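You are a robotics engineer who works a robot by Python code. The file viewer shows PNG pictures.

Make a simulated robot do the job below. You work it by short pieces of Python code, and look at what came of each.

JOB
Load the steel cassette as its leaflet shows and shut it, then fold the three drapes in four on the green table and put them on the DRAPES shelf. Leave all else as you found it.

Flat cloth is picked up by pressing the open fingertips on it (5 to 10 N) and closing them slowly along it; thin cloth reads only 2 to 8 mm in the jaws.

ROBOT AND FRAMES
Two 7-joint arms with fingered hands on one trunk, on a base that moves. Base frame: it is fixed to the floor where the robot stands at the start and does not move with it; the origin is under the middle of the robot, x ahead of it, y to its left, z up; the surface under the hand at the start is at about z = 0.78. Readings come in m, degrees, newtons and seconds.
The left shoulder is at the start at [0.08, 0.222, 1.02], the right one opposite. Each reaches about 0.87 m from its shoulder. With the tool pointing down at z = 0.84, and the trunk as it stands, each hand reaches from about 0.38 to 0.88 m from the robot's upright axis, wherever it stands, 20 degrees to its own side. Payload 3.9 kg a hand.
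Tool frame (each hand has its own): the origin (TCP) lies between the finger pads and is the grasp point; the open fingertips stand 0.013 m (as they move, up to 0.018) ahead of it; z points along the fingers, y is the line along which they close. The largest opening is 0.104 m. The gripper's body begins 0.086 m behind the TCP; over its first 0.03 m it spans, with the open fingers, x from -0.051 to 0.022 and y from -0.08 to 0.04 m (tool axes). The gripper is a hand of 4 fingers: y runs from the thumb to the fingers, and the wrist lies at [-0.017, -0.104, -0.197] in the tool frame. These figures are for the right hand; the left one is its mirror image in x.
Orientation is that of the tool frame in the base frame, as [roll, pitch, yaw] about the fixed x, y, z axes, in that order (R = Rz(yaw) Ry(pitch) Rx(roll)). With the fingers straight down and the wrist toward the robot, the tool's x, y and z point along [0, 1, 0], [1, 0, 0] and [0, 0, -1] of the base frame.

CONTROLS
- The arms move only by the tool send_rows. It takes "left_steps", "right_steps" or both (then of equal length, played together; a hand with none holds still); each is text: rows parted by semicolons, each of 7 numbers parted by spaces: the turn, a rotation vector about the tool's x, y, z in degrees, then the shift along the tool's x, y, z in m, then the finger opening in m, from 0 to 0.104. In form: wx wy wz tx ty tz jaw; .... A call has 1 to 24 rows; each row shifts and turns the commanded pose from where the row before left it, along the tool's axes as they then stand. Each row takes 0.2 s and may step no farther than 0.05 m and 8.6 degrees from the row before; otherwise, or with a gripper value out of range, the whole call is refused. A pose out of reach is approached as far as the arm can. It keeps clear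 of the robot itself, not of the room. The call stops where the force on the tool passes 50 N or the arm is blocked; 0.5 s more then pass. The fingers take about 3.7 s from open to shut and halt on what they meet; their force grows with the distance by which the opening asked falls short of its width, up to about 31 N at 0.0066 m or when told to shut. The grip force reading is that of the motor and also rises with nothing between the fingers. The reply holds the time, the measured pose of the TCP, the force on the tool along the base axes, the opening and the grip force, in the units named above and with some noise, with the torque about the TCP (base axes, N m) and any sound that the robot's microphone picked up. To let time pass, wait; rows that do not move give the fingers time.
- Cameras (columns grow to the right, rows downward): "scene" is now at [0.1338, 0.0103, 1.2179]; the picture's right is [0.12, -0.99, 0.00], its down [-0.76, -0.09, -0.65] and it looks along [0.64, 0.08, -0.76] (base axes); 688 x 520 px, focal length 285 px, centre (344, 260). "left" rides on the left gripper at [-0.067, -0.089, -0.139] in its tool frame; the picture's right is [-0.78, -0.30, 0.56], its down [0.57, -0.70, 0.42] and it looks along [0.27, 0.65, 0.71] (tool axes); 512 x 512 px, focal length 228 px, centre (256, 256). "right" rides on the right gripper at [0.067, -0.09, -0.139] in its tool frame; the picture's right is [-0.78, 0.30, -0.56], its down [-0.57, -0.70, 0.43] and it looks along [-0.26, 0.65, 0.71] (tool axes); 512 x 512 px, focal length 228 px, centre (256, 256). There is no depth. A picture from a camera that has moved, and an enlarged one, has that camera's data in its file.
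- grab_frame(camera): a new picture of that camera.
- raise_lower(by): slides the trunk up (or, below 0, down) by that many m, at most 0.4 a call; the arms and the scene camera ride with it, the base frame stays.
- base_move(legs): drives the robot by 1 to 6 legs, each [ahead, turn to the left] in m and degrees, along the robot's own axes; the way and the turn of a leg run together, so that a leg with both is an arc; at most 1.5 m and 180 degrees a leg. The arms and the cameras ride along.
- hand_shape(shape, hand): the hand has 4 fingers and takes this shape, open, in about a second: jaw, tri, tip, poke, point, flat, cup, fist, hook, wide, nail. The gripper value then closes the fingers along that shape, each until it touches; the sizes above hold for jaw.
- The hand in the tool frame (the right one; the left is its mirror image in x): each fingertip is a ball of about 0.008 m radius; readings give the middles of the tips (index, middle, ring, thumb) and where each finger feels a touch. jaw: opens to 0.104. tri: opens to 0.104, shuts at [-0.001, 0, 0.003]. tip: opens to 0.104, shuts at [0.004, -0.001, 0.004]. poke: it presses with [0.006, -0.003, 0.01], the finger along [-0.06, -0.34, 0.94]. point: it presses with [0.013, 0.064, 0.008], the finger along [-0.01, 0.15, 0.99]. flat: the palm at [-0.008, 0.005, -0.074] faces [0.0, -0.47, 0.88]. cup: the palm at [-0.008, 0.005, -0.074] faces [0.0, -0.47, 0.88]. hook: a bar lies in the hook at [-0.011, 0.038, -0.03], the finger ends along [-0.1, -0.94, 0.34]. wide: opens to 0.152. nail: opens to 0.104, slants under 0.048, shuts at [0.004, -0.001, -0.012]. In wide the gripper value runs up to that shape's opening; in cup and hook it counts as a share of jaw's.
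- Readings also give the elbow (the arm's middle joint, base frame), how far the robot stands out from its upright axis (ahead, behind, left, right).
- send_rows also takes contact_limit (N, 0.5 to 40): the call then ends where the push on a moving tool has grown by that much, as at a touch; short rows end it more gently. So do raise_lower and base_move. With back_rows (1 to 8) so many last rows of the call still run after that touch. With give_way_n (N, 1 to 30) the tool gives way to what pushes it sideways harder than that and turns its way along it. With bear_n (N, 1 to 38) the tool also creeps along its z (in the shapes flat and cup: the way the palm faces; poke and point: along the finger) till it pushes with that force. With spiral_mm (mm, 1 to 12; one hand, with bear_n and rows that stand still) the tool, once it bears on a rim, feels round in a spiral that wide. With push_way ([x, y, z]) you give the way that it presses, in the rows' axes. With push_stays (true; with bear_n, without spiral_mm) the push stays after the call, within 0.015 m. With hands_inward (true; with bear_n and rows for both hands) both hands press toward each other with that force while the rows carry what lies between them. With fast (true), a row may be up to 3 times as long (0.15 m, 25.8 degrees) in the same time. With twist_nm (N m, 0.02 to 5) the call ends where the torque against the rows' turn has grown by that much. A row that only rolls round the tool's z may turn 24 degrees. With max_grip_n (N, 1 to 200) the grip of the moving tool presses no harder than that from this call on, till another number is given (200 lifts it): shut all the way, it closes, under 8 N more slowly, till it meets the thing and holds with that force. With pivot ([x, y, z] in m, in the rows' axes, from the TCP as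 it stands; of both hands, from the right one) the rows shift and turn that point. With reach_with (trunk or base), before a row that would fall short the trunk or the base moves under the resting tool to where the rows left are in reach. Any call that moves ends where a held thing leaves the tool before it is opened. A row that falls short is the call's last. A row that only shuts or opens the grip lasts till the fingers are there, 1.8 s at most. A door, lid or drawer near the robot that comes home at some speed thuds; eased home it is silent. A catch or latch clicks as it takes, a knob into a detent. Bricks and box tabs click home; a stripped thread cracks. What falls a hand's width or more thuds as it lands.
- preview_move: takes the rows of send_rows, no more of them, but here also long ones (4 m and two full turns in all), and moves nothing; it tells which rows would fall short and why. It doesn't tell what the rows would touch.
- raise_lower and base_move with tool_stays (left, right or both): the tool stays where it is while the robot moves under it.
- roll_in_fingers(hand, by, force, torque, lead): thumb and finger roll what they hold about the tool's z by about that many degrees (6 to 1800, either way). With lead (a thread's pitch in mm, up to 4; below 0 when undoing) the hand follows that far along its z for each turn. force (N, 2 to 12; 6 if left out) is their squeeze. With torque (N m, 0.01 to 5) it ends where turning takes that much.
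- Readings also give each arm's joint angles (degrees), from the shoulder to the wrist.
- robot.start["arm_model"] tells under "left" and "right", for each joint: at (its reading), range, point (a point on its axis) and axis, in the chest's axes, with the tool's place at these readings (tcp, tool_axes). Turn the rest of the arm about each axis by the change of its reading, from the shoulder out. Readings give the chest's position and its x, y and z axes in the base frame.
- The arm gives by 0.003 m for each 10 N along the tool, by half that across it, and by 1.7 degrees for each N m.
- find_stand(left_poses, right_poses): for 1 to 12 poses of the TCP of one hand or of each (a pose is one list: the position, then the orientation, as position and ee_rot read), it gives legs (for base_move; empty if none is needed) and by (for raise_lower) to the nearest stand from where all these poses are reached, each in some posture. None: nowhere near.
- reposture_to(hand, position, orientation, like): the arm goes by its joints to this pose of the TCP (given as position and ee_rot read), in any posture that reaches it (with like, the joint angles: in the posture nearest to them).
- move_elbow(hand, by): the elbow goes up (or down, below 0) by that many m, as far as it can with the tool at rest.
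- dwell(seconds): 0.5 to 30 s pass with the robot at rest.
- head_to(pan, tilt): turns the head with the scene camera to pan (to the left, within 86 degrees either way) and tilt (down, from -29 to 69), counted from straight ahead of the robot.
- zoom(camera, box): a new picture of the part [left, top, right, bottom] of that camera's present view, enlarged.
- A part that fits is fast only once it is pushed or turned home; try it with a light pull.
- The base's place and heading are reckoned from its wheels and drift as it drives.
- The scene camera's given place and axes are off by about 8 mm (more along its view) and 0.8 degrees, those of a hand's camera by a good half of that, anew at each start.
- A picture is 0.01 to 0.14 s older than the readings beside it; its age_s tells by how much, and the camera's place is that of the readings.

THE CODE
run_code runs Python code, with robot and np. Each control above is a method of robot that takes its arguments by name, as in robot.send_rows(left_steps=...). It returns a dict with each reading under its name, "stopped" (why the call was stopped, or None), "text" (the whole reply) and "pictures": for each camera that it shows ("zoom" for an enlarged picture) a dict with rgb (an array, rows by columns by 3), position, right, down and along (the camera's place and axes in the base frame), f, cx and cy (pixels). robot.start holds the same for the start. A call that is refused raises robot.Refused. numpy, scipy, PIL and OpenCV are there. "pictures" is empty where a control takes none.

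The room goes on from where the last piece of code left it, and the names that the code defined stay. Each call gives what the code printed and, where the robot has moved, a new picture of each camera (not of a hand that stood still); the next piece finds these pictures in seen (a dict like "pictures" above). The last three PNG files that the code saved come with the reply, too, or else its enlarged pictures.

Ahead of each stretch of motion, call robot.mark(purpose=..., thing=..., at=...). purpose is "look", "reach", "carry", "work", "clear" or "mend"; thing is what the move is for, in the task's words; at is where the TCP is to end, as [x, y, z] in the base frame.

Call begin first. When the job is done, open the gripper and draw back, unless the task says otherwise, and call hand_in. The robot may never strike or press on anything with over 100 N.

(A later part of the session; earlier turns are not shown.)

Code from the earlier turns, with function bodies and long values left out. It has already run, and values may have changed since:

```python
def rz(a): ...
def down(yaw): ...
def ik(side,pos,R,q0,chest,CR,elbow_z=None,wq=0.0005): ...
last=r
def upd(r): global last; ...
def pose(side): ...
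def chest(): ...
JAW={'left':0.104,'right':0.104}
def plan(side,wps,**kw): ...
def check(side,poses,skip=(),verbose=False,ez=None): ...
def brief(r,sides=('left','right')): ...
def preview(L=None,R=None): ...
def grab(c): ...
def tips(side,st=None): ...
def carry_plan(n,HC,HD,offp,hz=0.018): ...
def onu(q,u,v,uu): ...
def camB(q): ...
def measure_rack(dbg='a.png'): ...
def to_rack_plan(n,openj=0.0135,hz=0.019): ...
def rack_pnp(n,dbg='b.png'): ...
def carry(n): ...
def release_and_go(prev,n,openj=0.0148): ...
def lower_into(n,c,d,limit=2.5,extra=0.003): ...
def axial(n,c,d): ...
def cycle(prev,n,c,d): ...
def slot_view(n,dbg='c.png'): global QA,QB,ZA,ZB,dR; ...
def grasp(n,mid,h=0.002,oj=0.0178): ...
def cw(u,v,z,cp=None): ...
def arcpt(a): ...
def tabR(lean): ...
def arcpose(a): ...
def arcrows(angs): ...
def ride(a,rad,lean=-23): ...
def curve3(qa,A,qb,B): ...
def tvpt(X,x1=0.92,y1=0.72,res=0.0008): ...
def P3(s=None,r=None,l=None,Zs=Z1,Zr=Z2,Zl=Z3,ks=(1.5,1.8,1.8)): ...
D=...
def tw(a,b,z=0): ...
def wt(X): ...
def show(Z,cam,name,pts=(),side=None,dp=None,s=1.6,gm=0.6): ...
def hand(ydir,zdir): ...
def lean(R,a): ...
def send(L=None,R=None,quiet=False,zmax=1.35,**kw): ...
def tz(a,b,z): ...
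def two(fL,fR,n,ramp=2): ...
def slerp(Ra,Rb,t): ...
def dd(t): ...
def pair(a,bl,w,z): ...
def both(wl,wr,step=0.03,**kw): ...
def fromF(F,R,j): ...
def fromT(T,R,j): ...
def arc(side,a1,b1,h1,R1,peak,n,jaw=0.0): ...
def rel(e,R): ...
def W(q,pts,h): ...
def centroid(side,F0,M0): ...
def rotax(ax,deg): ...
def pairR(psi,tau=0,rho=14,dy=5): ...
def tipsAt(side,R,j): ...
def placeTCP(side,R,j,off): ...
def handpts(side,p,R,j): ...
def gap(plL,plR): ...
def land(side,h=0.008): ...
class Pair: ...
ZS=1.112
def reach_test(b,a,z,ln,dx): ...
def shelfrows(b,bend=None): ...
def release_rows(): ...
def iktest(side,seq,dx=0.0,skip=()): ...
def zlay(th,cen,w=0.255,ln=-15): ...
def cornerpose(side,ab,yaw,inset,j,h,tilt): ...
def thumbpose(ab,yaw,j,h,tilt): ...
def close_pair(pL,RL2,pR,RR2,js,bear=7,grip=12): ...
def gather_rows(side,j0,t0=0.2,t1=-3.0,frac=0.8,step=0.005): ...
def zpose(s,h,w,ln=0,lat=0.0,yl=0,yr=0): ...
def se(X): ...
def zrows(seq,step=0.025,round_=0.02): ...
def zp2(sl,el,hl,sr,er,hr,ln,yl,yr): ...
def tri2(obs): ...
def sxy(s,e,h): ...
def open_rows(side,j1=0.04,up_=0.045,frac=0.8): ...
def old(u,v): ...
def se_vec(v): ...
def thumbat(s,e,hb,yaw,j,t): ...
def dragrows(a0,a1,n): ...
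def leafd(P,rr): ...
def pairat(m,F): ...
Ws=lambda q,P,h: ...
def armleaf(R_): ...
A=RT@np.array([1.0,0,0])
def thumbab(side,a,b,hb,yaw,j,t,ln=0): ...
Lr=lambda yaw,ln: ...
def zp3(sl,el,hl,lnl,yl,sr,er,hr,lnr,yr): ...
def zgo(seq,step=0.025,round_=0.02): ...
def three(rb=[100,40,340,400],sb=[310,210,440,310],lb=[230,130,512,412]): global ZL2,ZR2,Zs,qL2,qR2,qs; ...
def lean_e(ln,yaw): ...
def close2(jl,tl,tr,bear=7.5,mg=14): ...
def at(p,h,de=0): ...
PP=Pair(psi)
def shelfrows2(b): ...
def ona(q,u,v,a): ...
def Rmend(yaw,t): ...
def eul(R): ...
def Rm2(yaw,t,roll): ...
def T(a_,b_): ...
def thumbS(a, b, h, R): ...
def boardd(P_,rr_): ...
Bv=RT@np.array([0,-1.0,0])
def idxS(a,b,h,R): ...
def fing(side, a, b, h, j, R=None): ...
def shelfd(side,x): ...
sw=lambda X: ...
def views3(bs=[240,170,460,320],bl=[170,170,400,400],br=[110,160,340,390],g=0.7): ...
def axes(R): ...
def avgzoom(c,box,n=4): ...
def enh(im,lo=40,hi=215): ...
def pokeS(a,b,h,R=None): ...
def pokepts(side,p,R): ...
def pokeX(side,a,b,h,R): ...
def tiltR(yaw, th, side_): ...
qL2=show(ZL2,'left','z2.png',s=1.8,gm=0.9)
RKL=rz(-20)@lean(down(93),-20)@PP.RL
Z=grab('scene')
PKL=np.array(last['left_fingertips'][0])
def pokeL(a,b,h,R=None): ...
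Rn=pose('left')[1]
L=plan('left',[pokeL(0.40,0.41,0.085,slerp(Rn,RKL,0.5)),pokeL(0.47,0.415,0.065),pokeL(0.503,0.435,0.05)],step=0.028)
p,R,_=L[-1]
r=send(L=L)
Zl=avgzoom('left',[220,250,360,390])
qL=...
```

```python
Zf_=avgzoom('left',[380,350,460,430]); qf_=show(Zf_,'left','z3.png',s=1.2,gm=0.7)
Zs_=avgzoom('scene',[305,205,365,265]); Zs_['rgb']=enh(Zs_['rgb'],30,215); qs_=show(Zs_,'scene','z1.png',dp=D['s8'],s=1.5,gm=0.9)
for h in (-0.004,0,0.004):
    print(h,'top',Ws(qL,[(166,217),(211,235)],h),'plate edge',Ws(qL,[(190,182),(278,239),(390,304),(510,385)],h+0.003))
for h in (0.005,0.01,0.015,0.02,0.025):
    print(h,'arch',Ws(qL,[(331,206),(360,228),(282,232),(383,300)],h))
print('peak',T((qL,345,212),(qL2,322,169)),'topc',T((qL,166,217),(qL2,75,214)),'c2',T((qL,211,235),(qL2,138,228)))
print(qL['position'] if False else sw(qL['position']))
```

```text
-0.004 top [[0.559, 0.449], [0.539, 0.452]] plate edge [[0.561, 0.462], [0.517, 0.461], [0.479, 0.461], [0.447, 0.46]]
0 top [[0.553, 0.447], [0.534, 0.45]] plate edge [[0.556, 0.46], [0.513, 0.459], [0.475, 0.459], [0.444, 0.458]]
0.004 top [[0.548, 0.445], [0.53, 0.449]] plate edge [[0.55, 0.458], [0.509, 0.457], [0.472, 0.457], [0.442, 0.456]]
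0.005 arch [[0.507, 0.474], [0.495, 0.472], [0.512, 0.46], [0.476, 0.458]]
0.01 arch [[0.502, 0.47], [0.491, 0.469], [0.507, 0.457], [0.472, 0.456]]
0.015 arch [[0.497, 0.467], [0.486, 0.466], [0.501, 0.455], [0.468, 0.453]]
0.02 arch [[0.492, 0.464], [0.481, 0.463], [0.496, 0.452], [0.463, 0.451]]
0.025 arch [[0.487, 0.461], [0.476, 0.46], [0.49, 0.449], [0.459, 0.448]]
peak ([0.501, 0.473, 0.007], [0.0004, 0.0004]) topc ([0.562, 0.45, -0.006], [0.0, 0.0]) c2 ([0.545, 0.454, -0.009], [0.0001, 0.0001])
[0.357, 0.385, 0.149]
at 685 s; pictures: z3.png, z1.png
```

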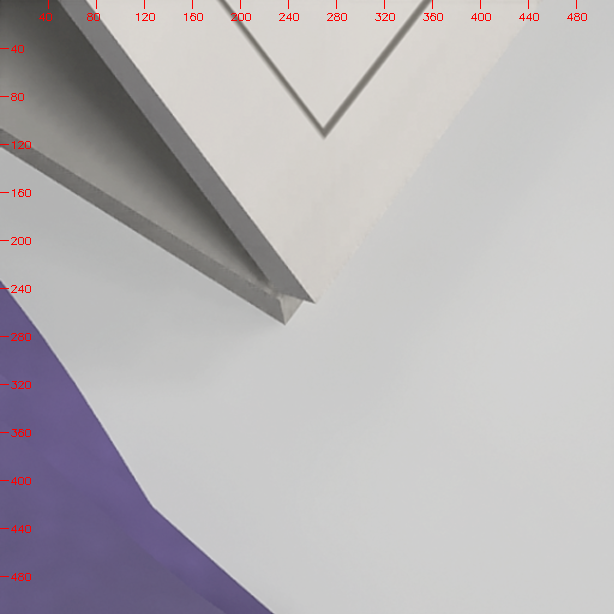

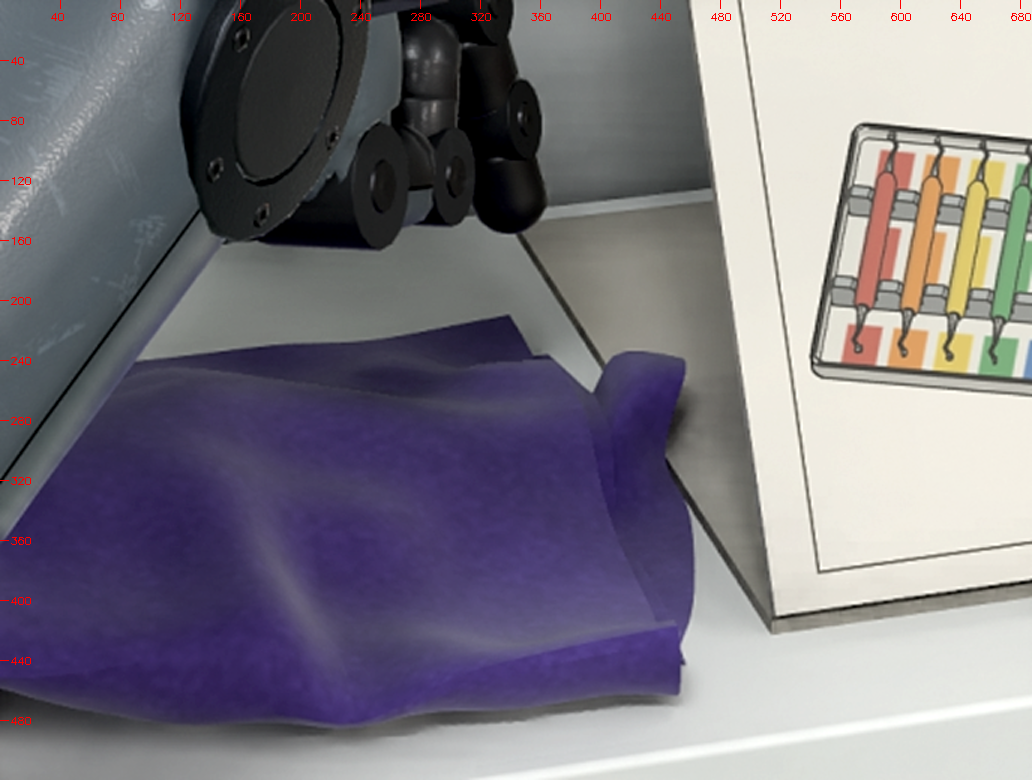

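```python
PKL=np.array(last['left_fingertips'][0])
RKL2=rz(-24)@lean(down(93),-17)@PP.RL
Rn=pose('left')[1]
pre=[pokeL(0.502,0.444,0.047,slerp(Rn,RKL2,0.3)),pokeL(0.501,0.455,0.041,slerp(Rn,RKL2,0.7)),pokeL(0.499,0.462,0.033,RKL2),pokeL(0.498,0.464,0.027,RKL2)]
dn=[pokeL(a,0.464,h,RKL2) for a,h in [(0.496,0.023),(0.493,0.019),(0.491,0.016),(0.489,0.0135),(0.489,0.0115),(0.489,0.0095),(0.489,0.008),(0.489,0.0065)]]
L=pre+dn
print([round(float(boardd(*pokepts('left',p,R)).min()),3) for p,R,j in L])
robot.mark(purpose='mend',thing='purple drape',at=list(map(float,L[-1][0])))
r=send(L=L,contact_limit=2.5)
print([sw(X) for X in tips('left')])
Zl=avgzoom('left',[220,230,360,370]); Zl['rgb']=enh(Zl['rgb'],10,170); qL=show(Zl,'left','z2.png',s=1.6,gm=0.8)
Zs_=avgzoom('scene',[305,205,365,265]); Zs_['rgb']=enh(Zs_['rgb'],30,215); qs_=show(Zs_,'scene','z1.png',dp=D['s8'],s=1.4,gm=0.9)
```

```text
[0.029, 0.022, 0.018, 0.018, 0.018, 0.018, 0.018, 0.017, 0.018, 0.019, 0.019, 0.02]
t=688.8 stop=stopped in row 12 (left hand): the force on the tool changed by as much as was asked; the commanded pose now lies on the row's line, as far along as the tool got
 left p=[0.7637, 0.1776, 1.1215] rot=[155.7, 15.8, 58.3] F=[-0.4, 1.1, 1.4] M=[-0.07, -0.09, -0.03] open=0.0 grip=0.1 q=[63.6, 11.8, -19.2, 62.3, 28.5, -53.5, 24.9] elbow=[0.3691, 0.4891, 1.1159]
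  | left joints allow a turn about the tool's z of: [50.0, -70.0]
  | stopped in row 12 (left hand): the force on the tool changed by as much as was asked; the commanded pose now lies on the row's line, as far along as the tool got
[[0.488, 0.464, 0.01], [0.486, 0.428, 0.045], [0.492, 0.407, 0.047], [0.477, 0.443, 0.044]]
at 689 s; pictures: scene, left, z2.png, z1.png
```

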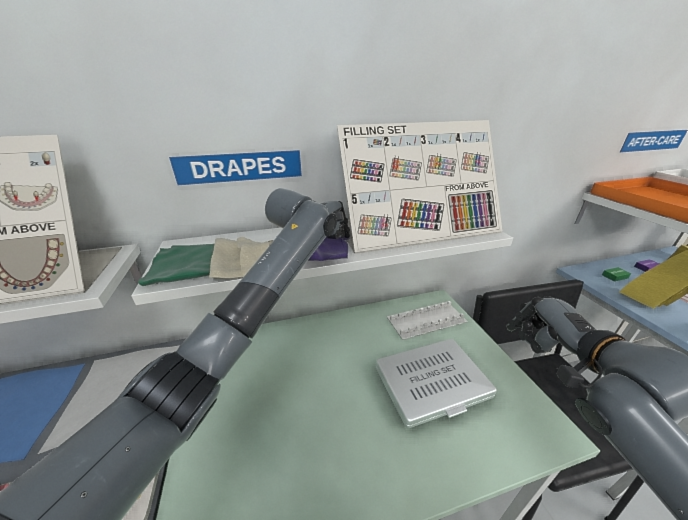

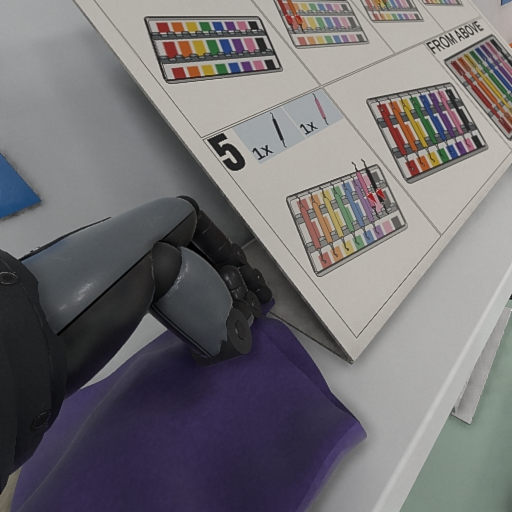

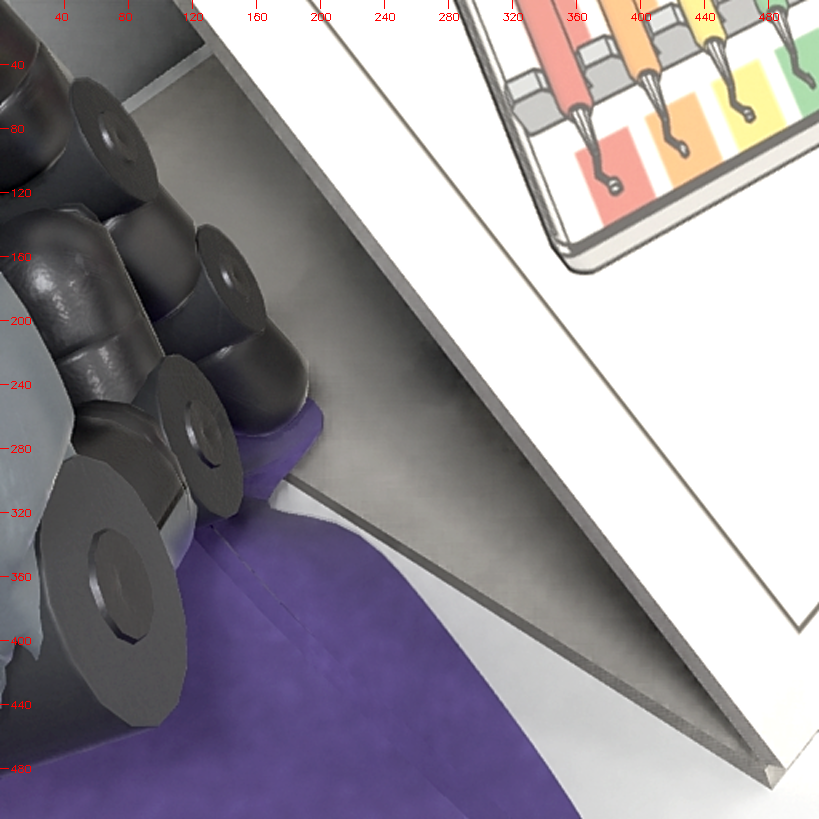

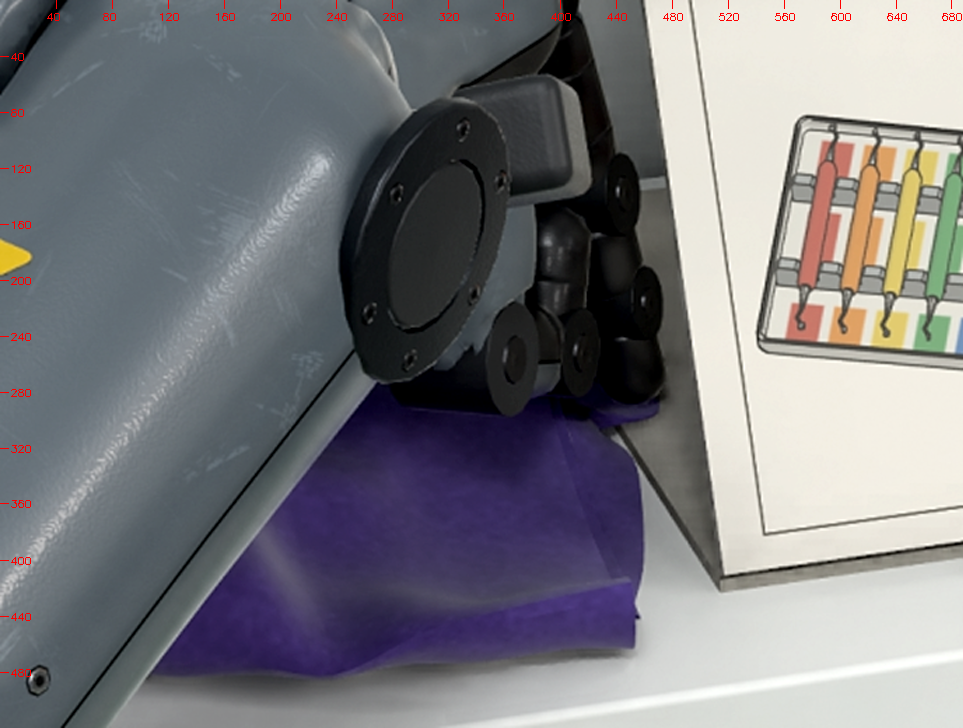

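```python
p0_,R0_=pose('left')
L=[(p0_+A*d+Bv*(-0.002*d/0.028),R0_,0.104) for d in [0.002,0.006,0.011,0.016,0.021,0.025,0.028]]
robot.mark(purpose='mend',thing='purple drape',at=list(map(float,L[-1][0])))
r=send(L=L,bear_n=2.5)
print([sw(X) for X in tips('left')])
Zl=avgzoom('left',[220,250,400,430]); Zl['rgb']=enh(Zl['rgb'],10,170); qL=show(Zl,'left','z2.png',s=1.6,gm=0.8)
Zs_=avgzoom('scene',[305,205,365,265]); Zs_['rgb']=enh(Zs_['rgb'],30,215); qs_=show(Zs_,'scene','z1.png',dp=D['s8'],s=1.4,gm=0.9)
```

```text
t=690.8 stop=None
 left p=[0.7918, 0.1809, 1.122] rot=[155.7, 15.9, 58.2] F=[-0.5, 0.4, 3.0] M=[-0.07, -0.1, 0.01] open=0.0 grip=0.0 q=[69.4, 11.8, -18.8, 51.0, 33.3, -49.0, 20.1] elbow=[0.3759, 0.4782, 1.1449]
  | left_touch: [[-0.0021, -0.0016, 0.0098], -, -, -]
  | left joints allow a turn about the tool's z of: [30.0, -60.0]
[[0.513, 0.459, 0.009], [0.515, 0.426, 0.046], [0.52, 0.405, 0.047], [0.506, 0.442, 0.045]]
at 691 s; pictures: scene, left, z2.png, z1.png
```

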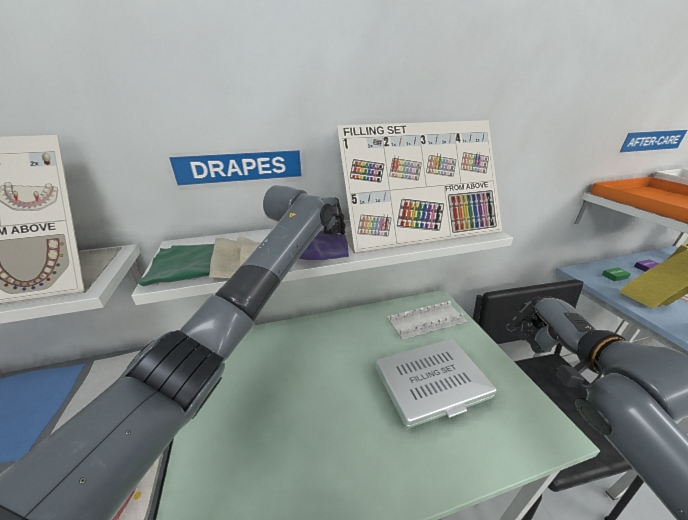

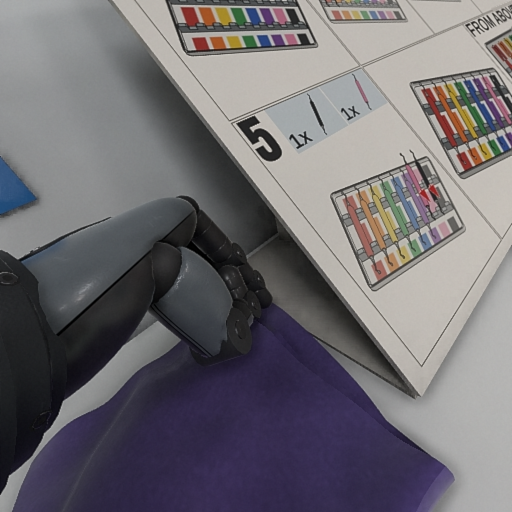

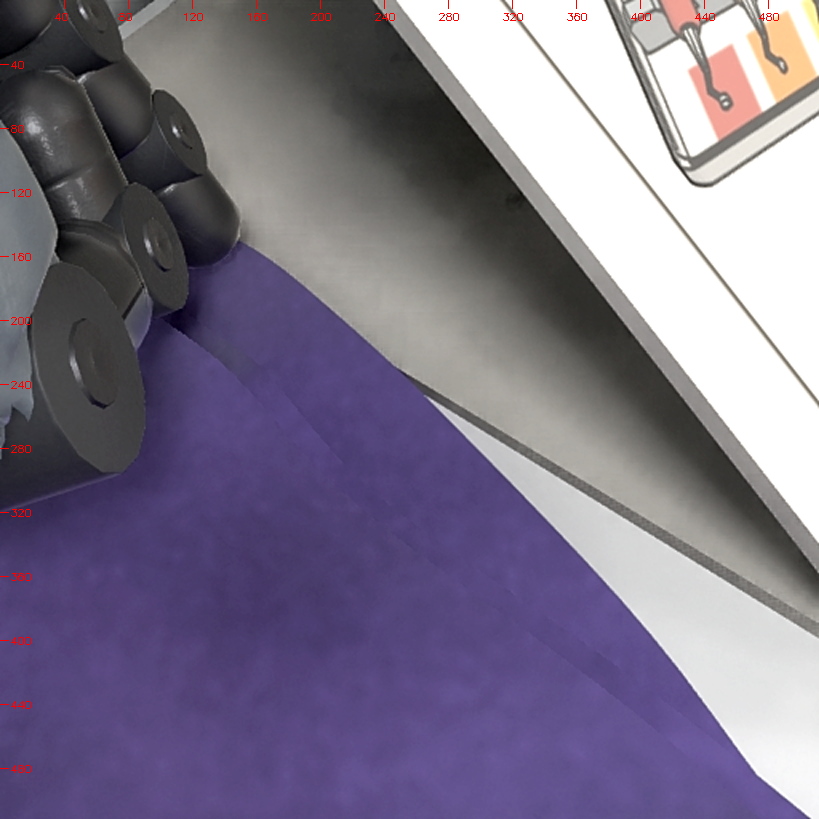

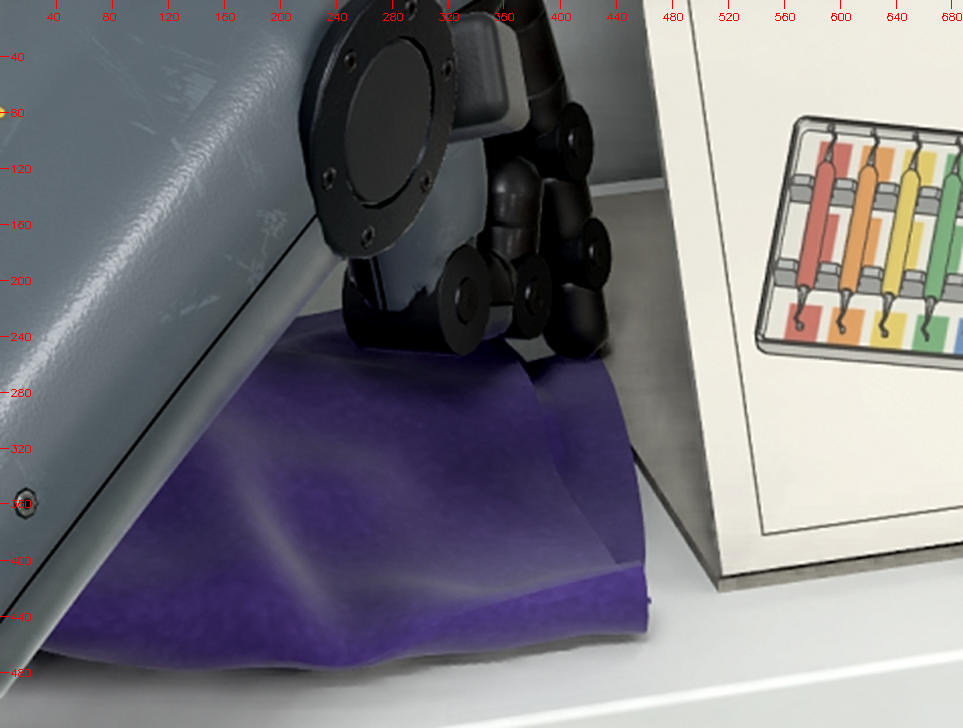

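```python
Rn=pose('left')[1]
L=[pokeL(0.515,0.460,0.015,Rn),pokeL(0.515,0.457,0.028,Rn),pokeL(0.515,0.447,0.045,Rn),pokeL(0.515,0.432,0.057,Rn),pokeL(0.515,0.422,0.061,Rn)]
print([round(float(boardd(*pokepts('left',p,R)).min()),3) for p,R,j in L])
robot.mark(purpose='clear',thing='purple drape',at=list(map(float,L[-1][0])))
r=send(L=L)
Zl=avgzoom('left',[235,270,365,400]); Zl['rgb']=enh(Zl['rgb'],10,170); qL=show(Zl,'left','z2.png',s=1.8,gm=0.8)
Zs_=avgzoom('scene',[305,215,365,265]); Zs_['rgb']=enh(Zs_['rgb'],30,215); qs_=show(Zs_,'scene','z1.png',dp=D['s8'],s=1.5,gm=0.9)
```

```text
[0.038, 0.034, 0.035, 0.043, 0.05]
t=692.4 stop=None
 left p=[0.7888, 0.2218, 1.1718] rot=[155.7, 15.9, 58.3] F=[-0.6, 1.2, 0.2] M=[-0.05, -0.07, -0.03] open=0.0 grip=0.1 q=[68.9, 16.6, -15.5, 59.3, 35.5, -57.2, 19.1] elbow=[0.384, 0.503, 1.15]
  | left joints allow a turn about the tool's z of: [40.0, -70.0]
at 692 s; pictures: scene, left, z2.png, z1.png
```

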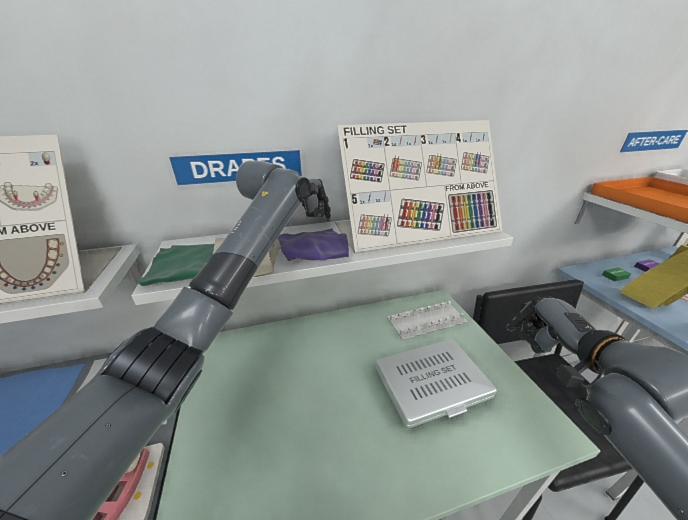

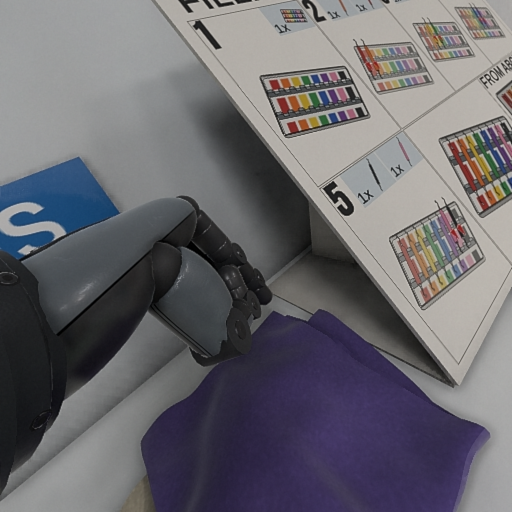

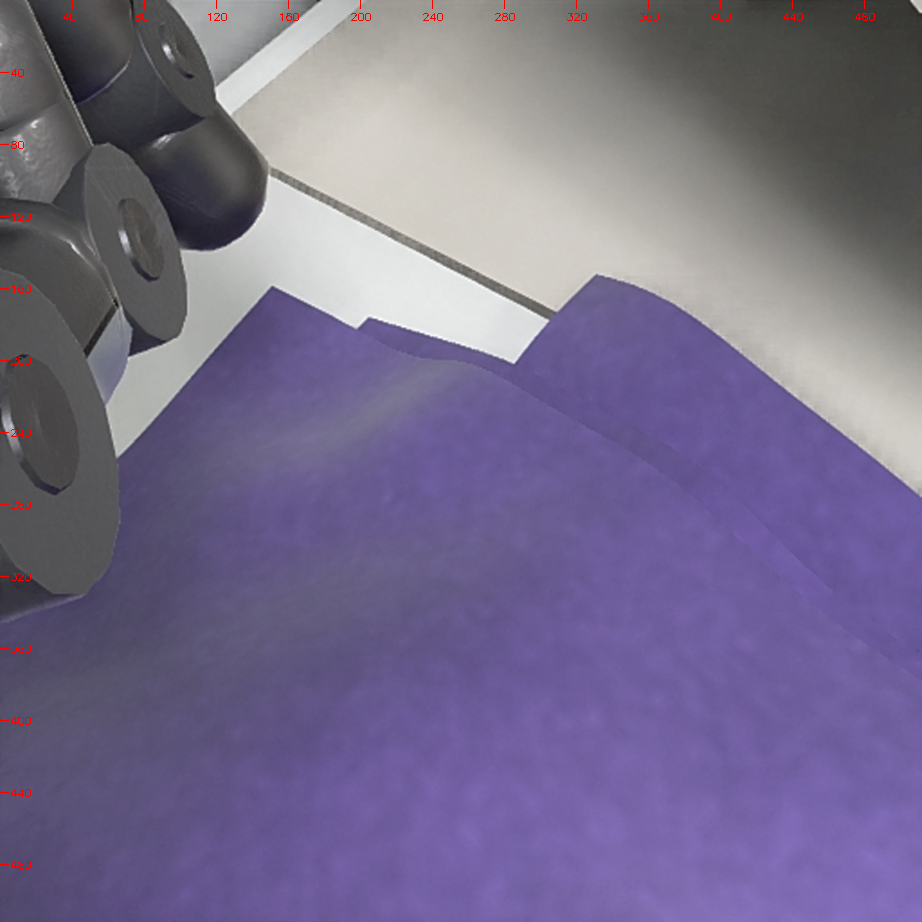

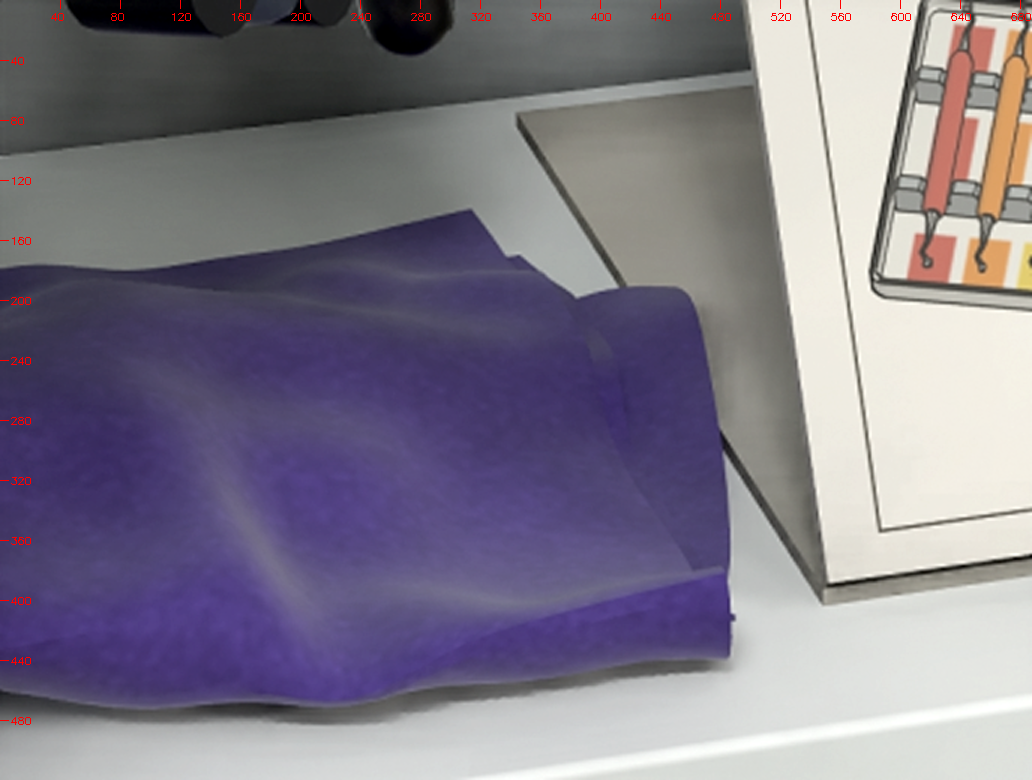

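```python
for h in (-0.002,0.001):
    print(h,Ws(qL,[(151,159),(205,176)],h),Ws(qL,[(331,152)],h+0.004),Ws(qL,[(286,201)],h))
print('scene',Ws(qs_,[(314,140),(346,170)],0.003),Ws(qs_,[(455,193)],0.008))
print(T((qL,331,152),(qs_,450,191)),T((qL,151,159),(qs_,314,140)))
Zl=avgzoom('left',[270,295,350,375]); Zl['rgb']=enh(Zl['rgb'],25,95); qL_=show(Zl,'left','z2.png',s=1.8,gm=1.0)
```

```text
-0.002 [[0.562, 0.443], [0.544, 0.447]] [[0.516, 0.468]] [[0.519, 0.452]]
0.001 [[0.559, 0.442], [0.541, 0.446]] [[0.514, 0.466]] [[0.516, 0.451]]
scene [[0.558, 0.448], [0.537, 0.452]] [[0.506, 0.472]]
([0.519, 0.472, 0.001], [0.003, 0.003]) ([0.561, 0.446, 0.001], [0.0033, 0.0033])
at 692 s; pictures: z2.png
```

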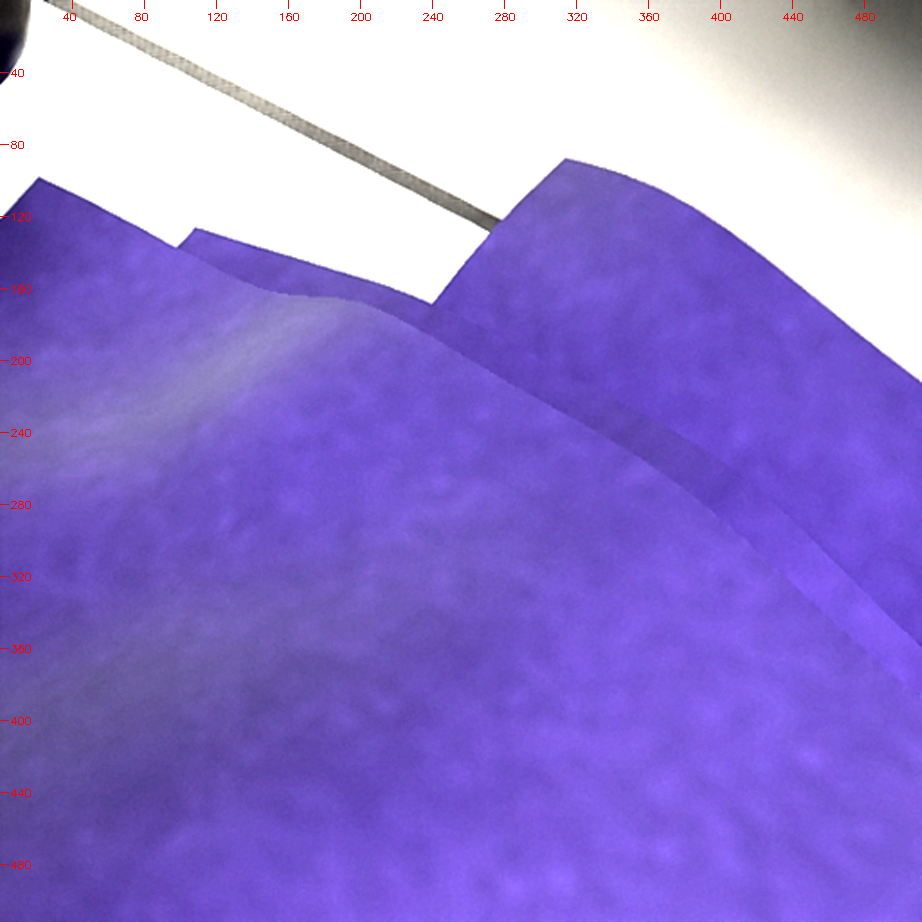

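```python
print(Ws(qL,[(151,159),(110,206),(66,254)],-0.001))
ch,CR=chest()
for nm,R in [('now',pose('left')[1]),('a',rz(-15)@lean(down(93),-22)@PP.RL),('b',rz(-18)@lean(down(93),-20)@PP.RL),('c',rz(-10)@lean(down(93),-22)@PP.RL)]:
    p,_,_=pokeL(0.551,0.434,0.006,R); P_,r_=pokepts('left',p,R)
    q,e,_a=ik('left',p,R,np.array(last['left_joint angles'],float),ch,CR)
    print(nm,'maxa',round(max(wt(X)[0]+r for X,r in zip(P_,r_)),3),'board',round(float(boardd(P_,r_).min()),3),'low',round(float((P_[3:,2]-r_[3:]).min()-ZS),3),q.round(0),round(e,3))
```

```text
[[0.561, 0.443], [0.559, 0.425], [0.557, 0.407]]
now maxa 0.6 board 0.038 low 0.008 [ 75.  13. -17.  39.  41. -45.  11.] 0.0
a maxa 0.591 board 0.043 low 0.003 [ 67.  12. -19.  50.  21. -42.  29.] 0.0
b maxa 0.594 board 0.041 low 0.005 [ 69.  13. -18.  47.  28. -43.  23.] 0.0
c maxa 0.586 board 0.044 low 0.003 [ 66.  11. -19.  51.  12. -44.  38.] 0.0
at 692 s; pictures: none, as the robot has not moved
```

```python
RKL3=rz(-15)@lean(down(93),-16)@PP.RL
p,_,_=pokeL(0.551,0.434,0.006,RKL3); P_,r_=pokepts('left',p,RKL3)
print('maxa',round(max(wt(X)[0]+r for X,r in zip(P_,r_)),3),'board',round(float(boardd(P_,r_).min()),3),'low',round(float((P_[3:,2]-r_[3:]).min()-ZS),3))
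Rn=pose('left')[1]
L=plan('left',[pokeL(0.542,0.431,0.04,RKL3),pokeL(0.551,0.434,0.018,RKL3)],step=0.016)
robot.mark(purpose='mend',thing='purple drape',at=list(map(float,p)))
assert max(wt(X)[0]+r for X,r in zip(P_,r_))<0.598
L=L+[pokeL(0.551,0.434,h,RKL3) for h in (0.014,0.011,0.008,0.006,0.004,0.002)]
r=send(L=L,contact_limit=2.5)
print([sw(X) for X in tips('left')])
Zl=avgzoom('left',[220,250,400,430]); Zl['rgb']=enh(Zl['rgb'],10,170); qL=show(Zl,'left','z2.png',s=1.6,gm=0.8)
Zs_=avgzoom('scene',[295,205,365,265]); Zs_['rgb']=enh(Zs_['rgb'],30,215); qs_=show(Zs_,'scene','z1.png',dp=D['s8'],s=1.4,gm=0.9)
```

```text
maxa 0.594 board 0.039 low 0.009
t=696.4 stop=stopped in row 12 (left hand): the force on the tool changed by as much as was asked; the commanded pose now lies on the row's line, as far along as the tool got
 left p=[0.8236, 0.2116, 1.1196] rot=[157.1, 15.5, 67.2] F=[-0.3, 1.3, 1.7] M=[-0.05, -0.04, -0.06] open=0.0 grip=0.0 q=[72.8, 12.0, -19.4, 43.0, 27.2, -47.0, 27.0] elbow=[0.3791, 0.4729, 1.1621]
  | left joints allow a turn about the tool's z of: [20.0, -40.0]
  | stopped in row 12 (left hand): the force on the tool changed by as much as was asked; the commanded pose now lies on the row's line, as far along as the tool got
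[[0.55, 0.435, 0.007], [0.544, 0.399, 0.044], [0.547, 0.378, 0.046], [0.537, 0.415, 0.043]]
at 696 s; pictures: scene, left, z2.png, z1.png
```

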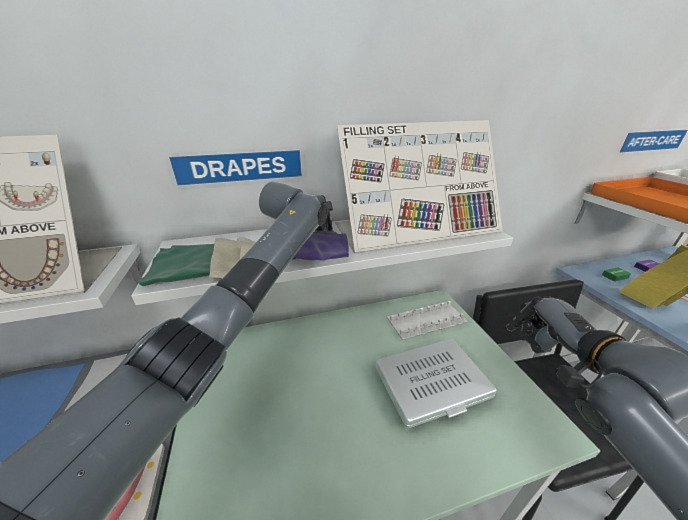

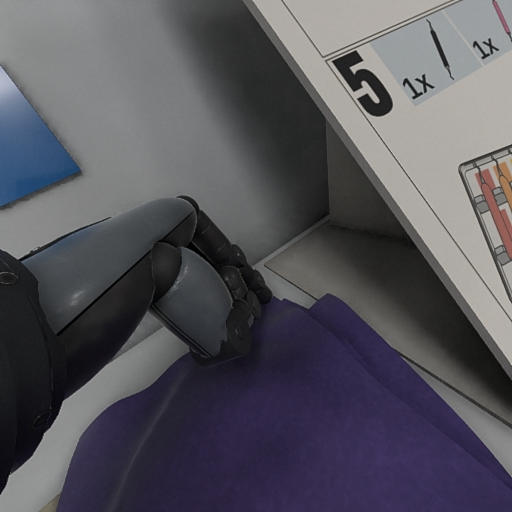

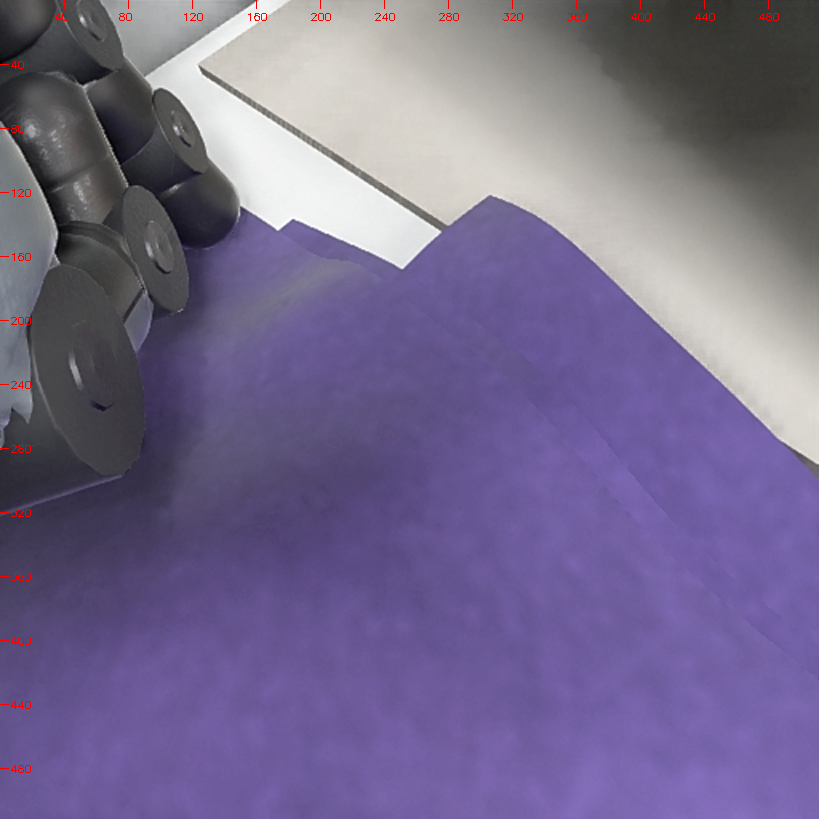

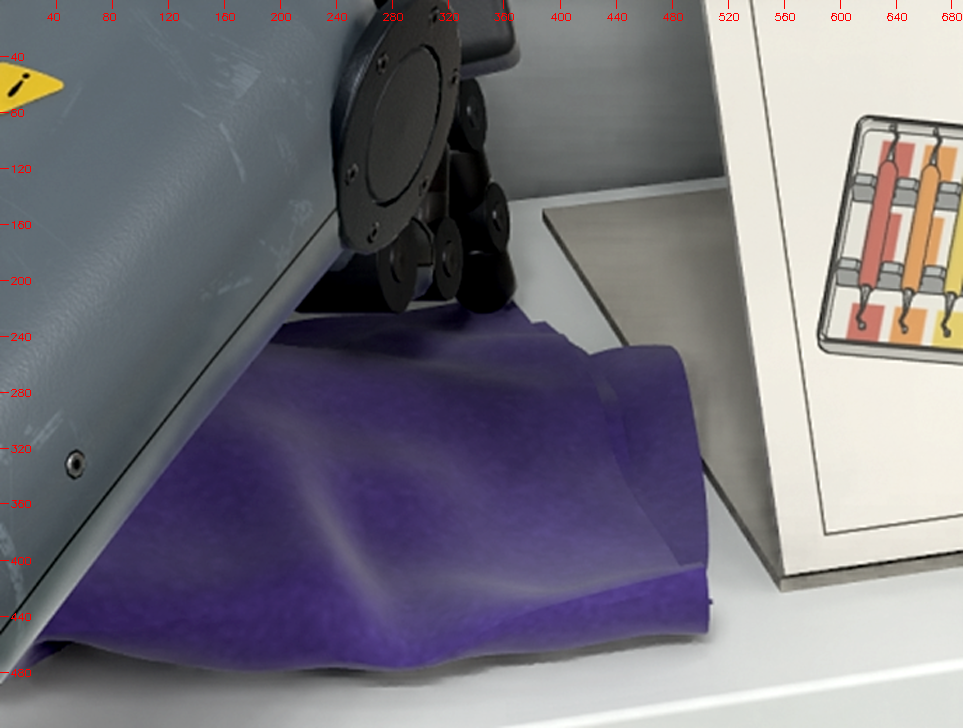

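```python
p0_,R0_=pose('left')
L=[(p0_-A*d+Bv*(0.007*d/0.021),R0_,0.104) for d in [0.001,0.005,0.01,0.015,0.019,0.021]]
robot.mark(purpose='mend',thing='purple drape',at=list(map(float,L[-1][0])))
r=send(L=L,bear_n=2.5)
print([sw(X) for X in tips('left')])
Zl=avgzoom('left',[220,250,400,430]); Zl['rgb']=enh(Zl['rgb'],10,170); qL=show(Zl,'left','z2.png',s=1.6,gm=0.8)
Zs_=avgzoom('scene',[295,205,365,265]); Zs_['rgb']=enh(Zs_['rgb'],30,215); qs_=show(Zs_,'scene','z1.png',dp=D['s8'],s=1.4,gm=0.9)
```

```text
t=698.0 stop=None
 left p=[0.8029, 0.2035, 1.1193] rot=[157.0, 15.8, 67.2] F=[-0.1, 1.0, 2.2] M=[-0.06, -0.07, -0.06] open=0.0 grip=0.1 q=[67.9, 11.8, -19.2, 52.4, 23.1, -50.9, 31.1] elbow=[0.374, 0.481, 1.1371]
  | left joints allow a turn about the tool's z of: [40.0, -50.0]
[[0.529, 0.442, 0.006], [0.523, 0.405, 0.043], [0.526, 0.384, 0.045], [0.516, 0.422, 0.043]]
at 698 s; pictures: scene, left, z2.png, z1.png
```

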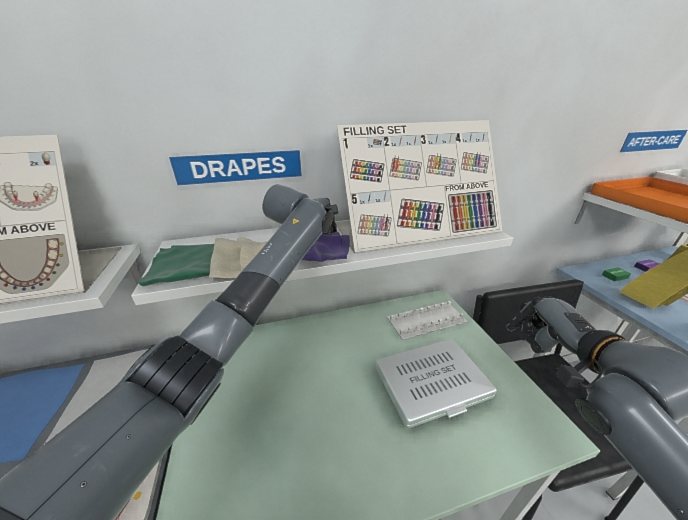

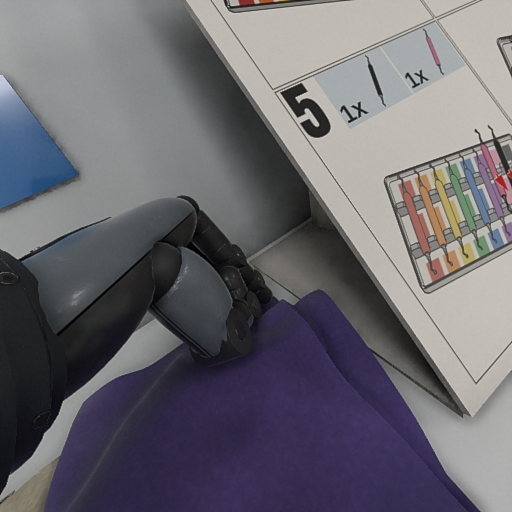

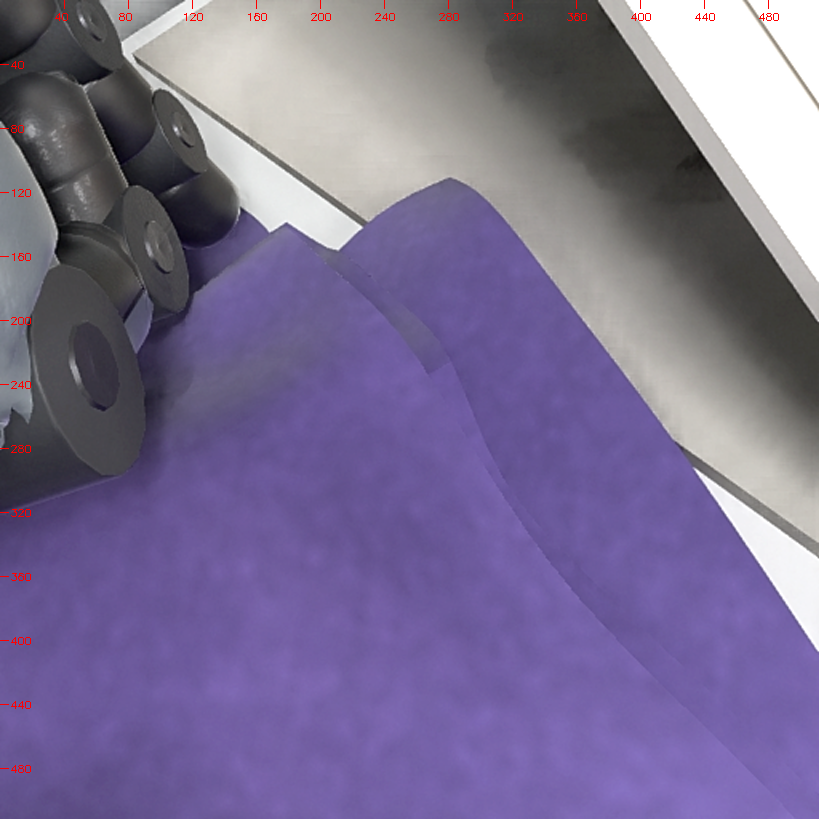

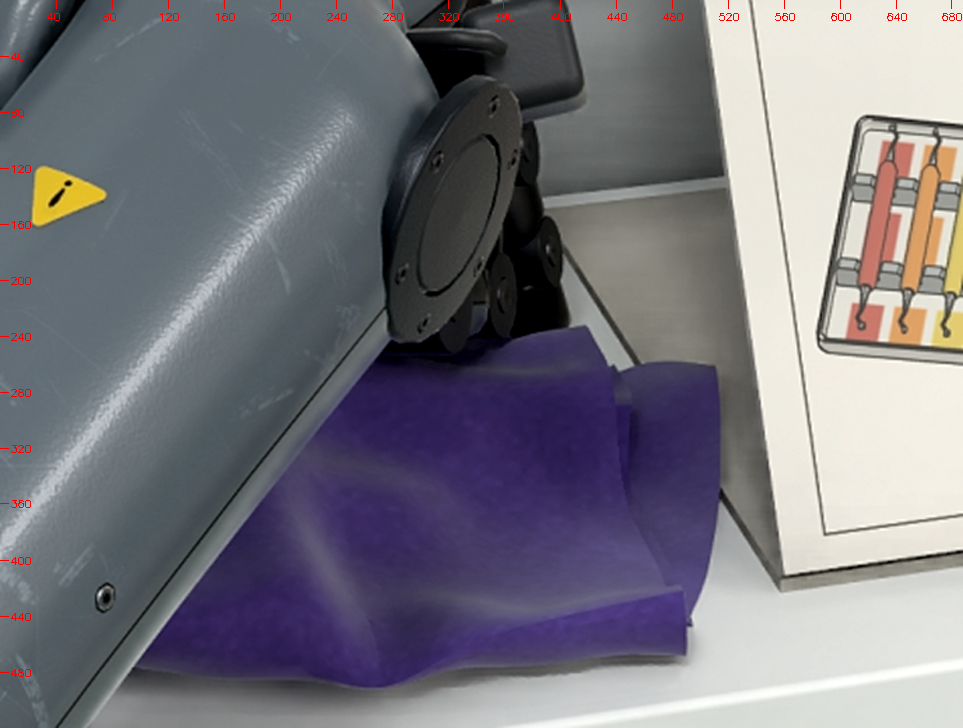

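```python
Rn=pose('left')[1]
L=[pokeL(0.530,0.442,0.012,Rn),pokeL(0.531,0.441,0.025,Rn),pokeL(0.531,0.437,0.043,Rn),pokeL(0.529,0.428,0.060,Rn),pokeL(0.527,0.42,0.068,Rn)]
print([round(float(boardd(*pokepts('left',p,R)).min()),3) for p,R,j in L])
robot.mark(purpose='clear',thing='purple drape',at=list(map(float,L[-1][0])))
r=send(L=L)
Zl=avgzoom('left',[245,275,375,405]); Zl['rgb']=enh(Zl['rgb'],10,150); qL=show(Zl,'left','z2.png',s=1.8,gm=0.8)
Zs_=avgzoom('scene',[305,215,365,265]); Zs_['rgb']=enh(Zs_['rgb'],30,215); qs_=show(Zs_,'scene','z1.png',dp=D['s8'],s=1.5,gm=0.9)
```

```text
[0.051, 0.051, 0.051, 0.052, 0.054]
t=699.4 stop=None
 left p=[0.7988, 0.2243, 1.1799] rot=[157.0, 15.9, 67.2] F=[-0.6, 1.2, 0.2] M=[-0.04, -0.07, -0.06] open=0.0 grip=0.2 q=[71.1, 16.0, -18.6, 56.9, 27.2, -57.7, 30.6] elbow=[0.384, 0.495, 1.1589]
  | left joints allow a turn about the tool's z of: [40.0, -50.0]
at 699 s; pictures: scene, left, z2.png, z1.png
```

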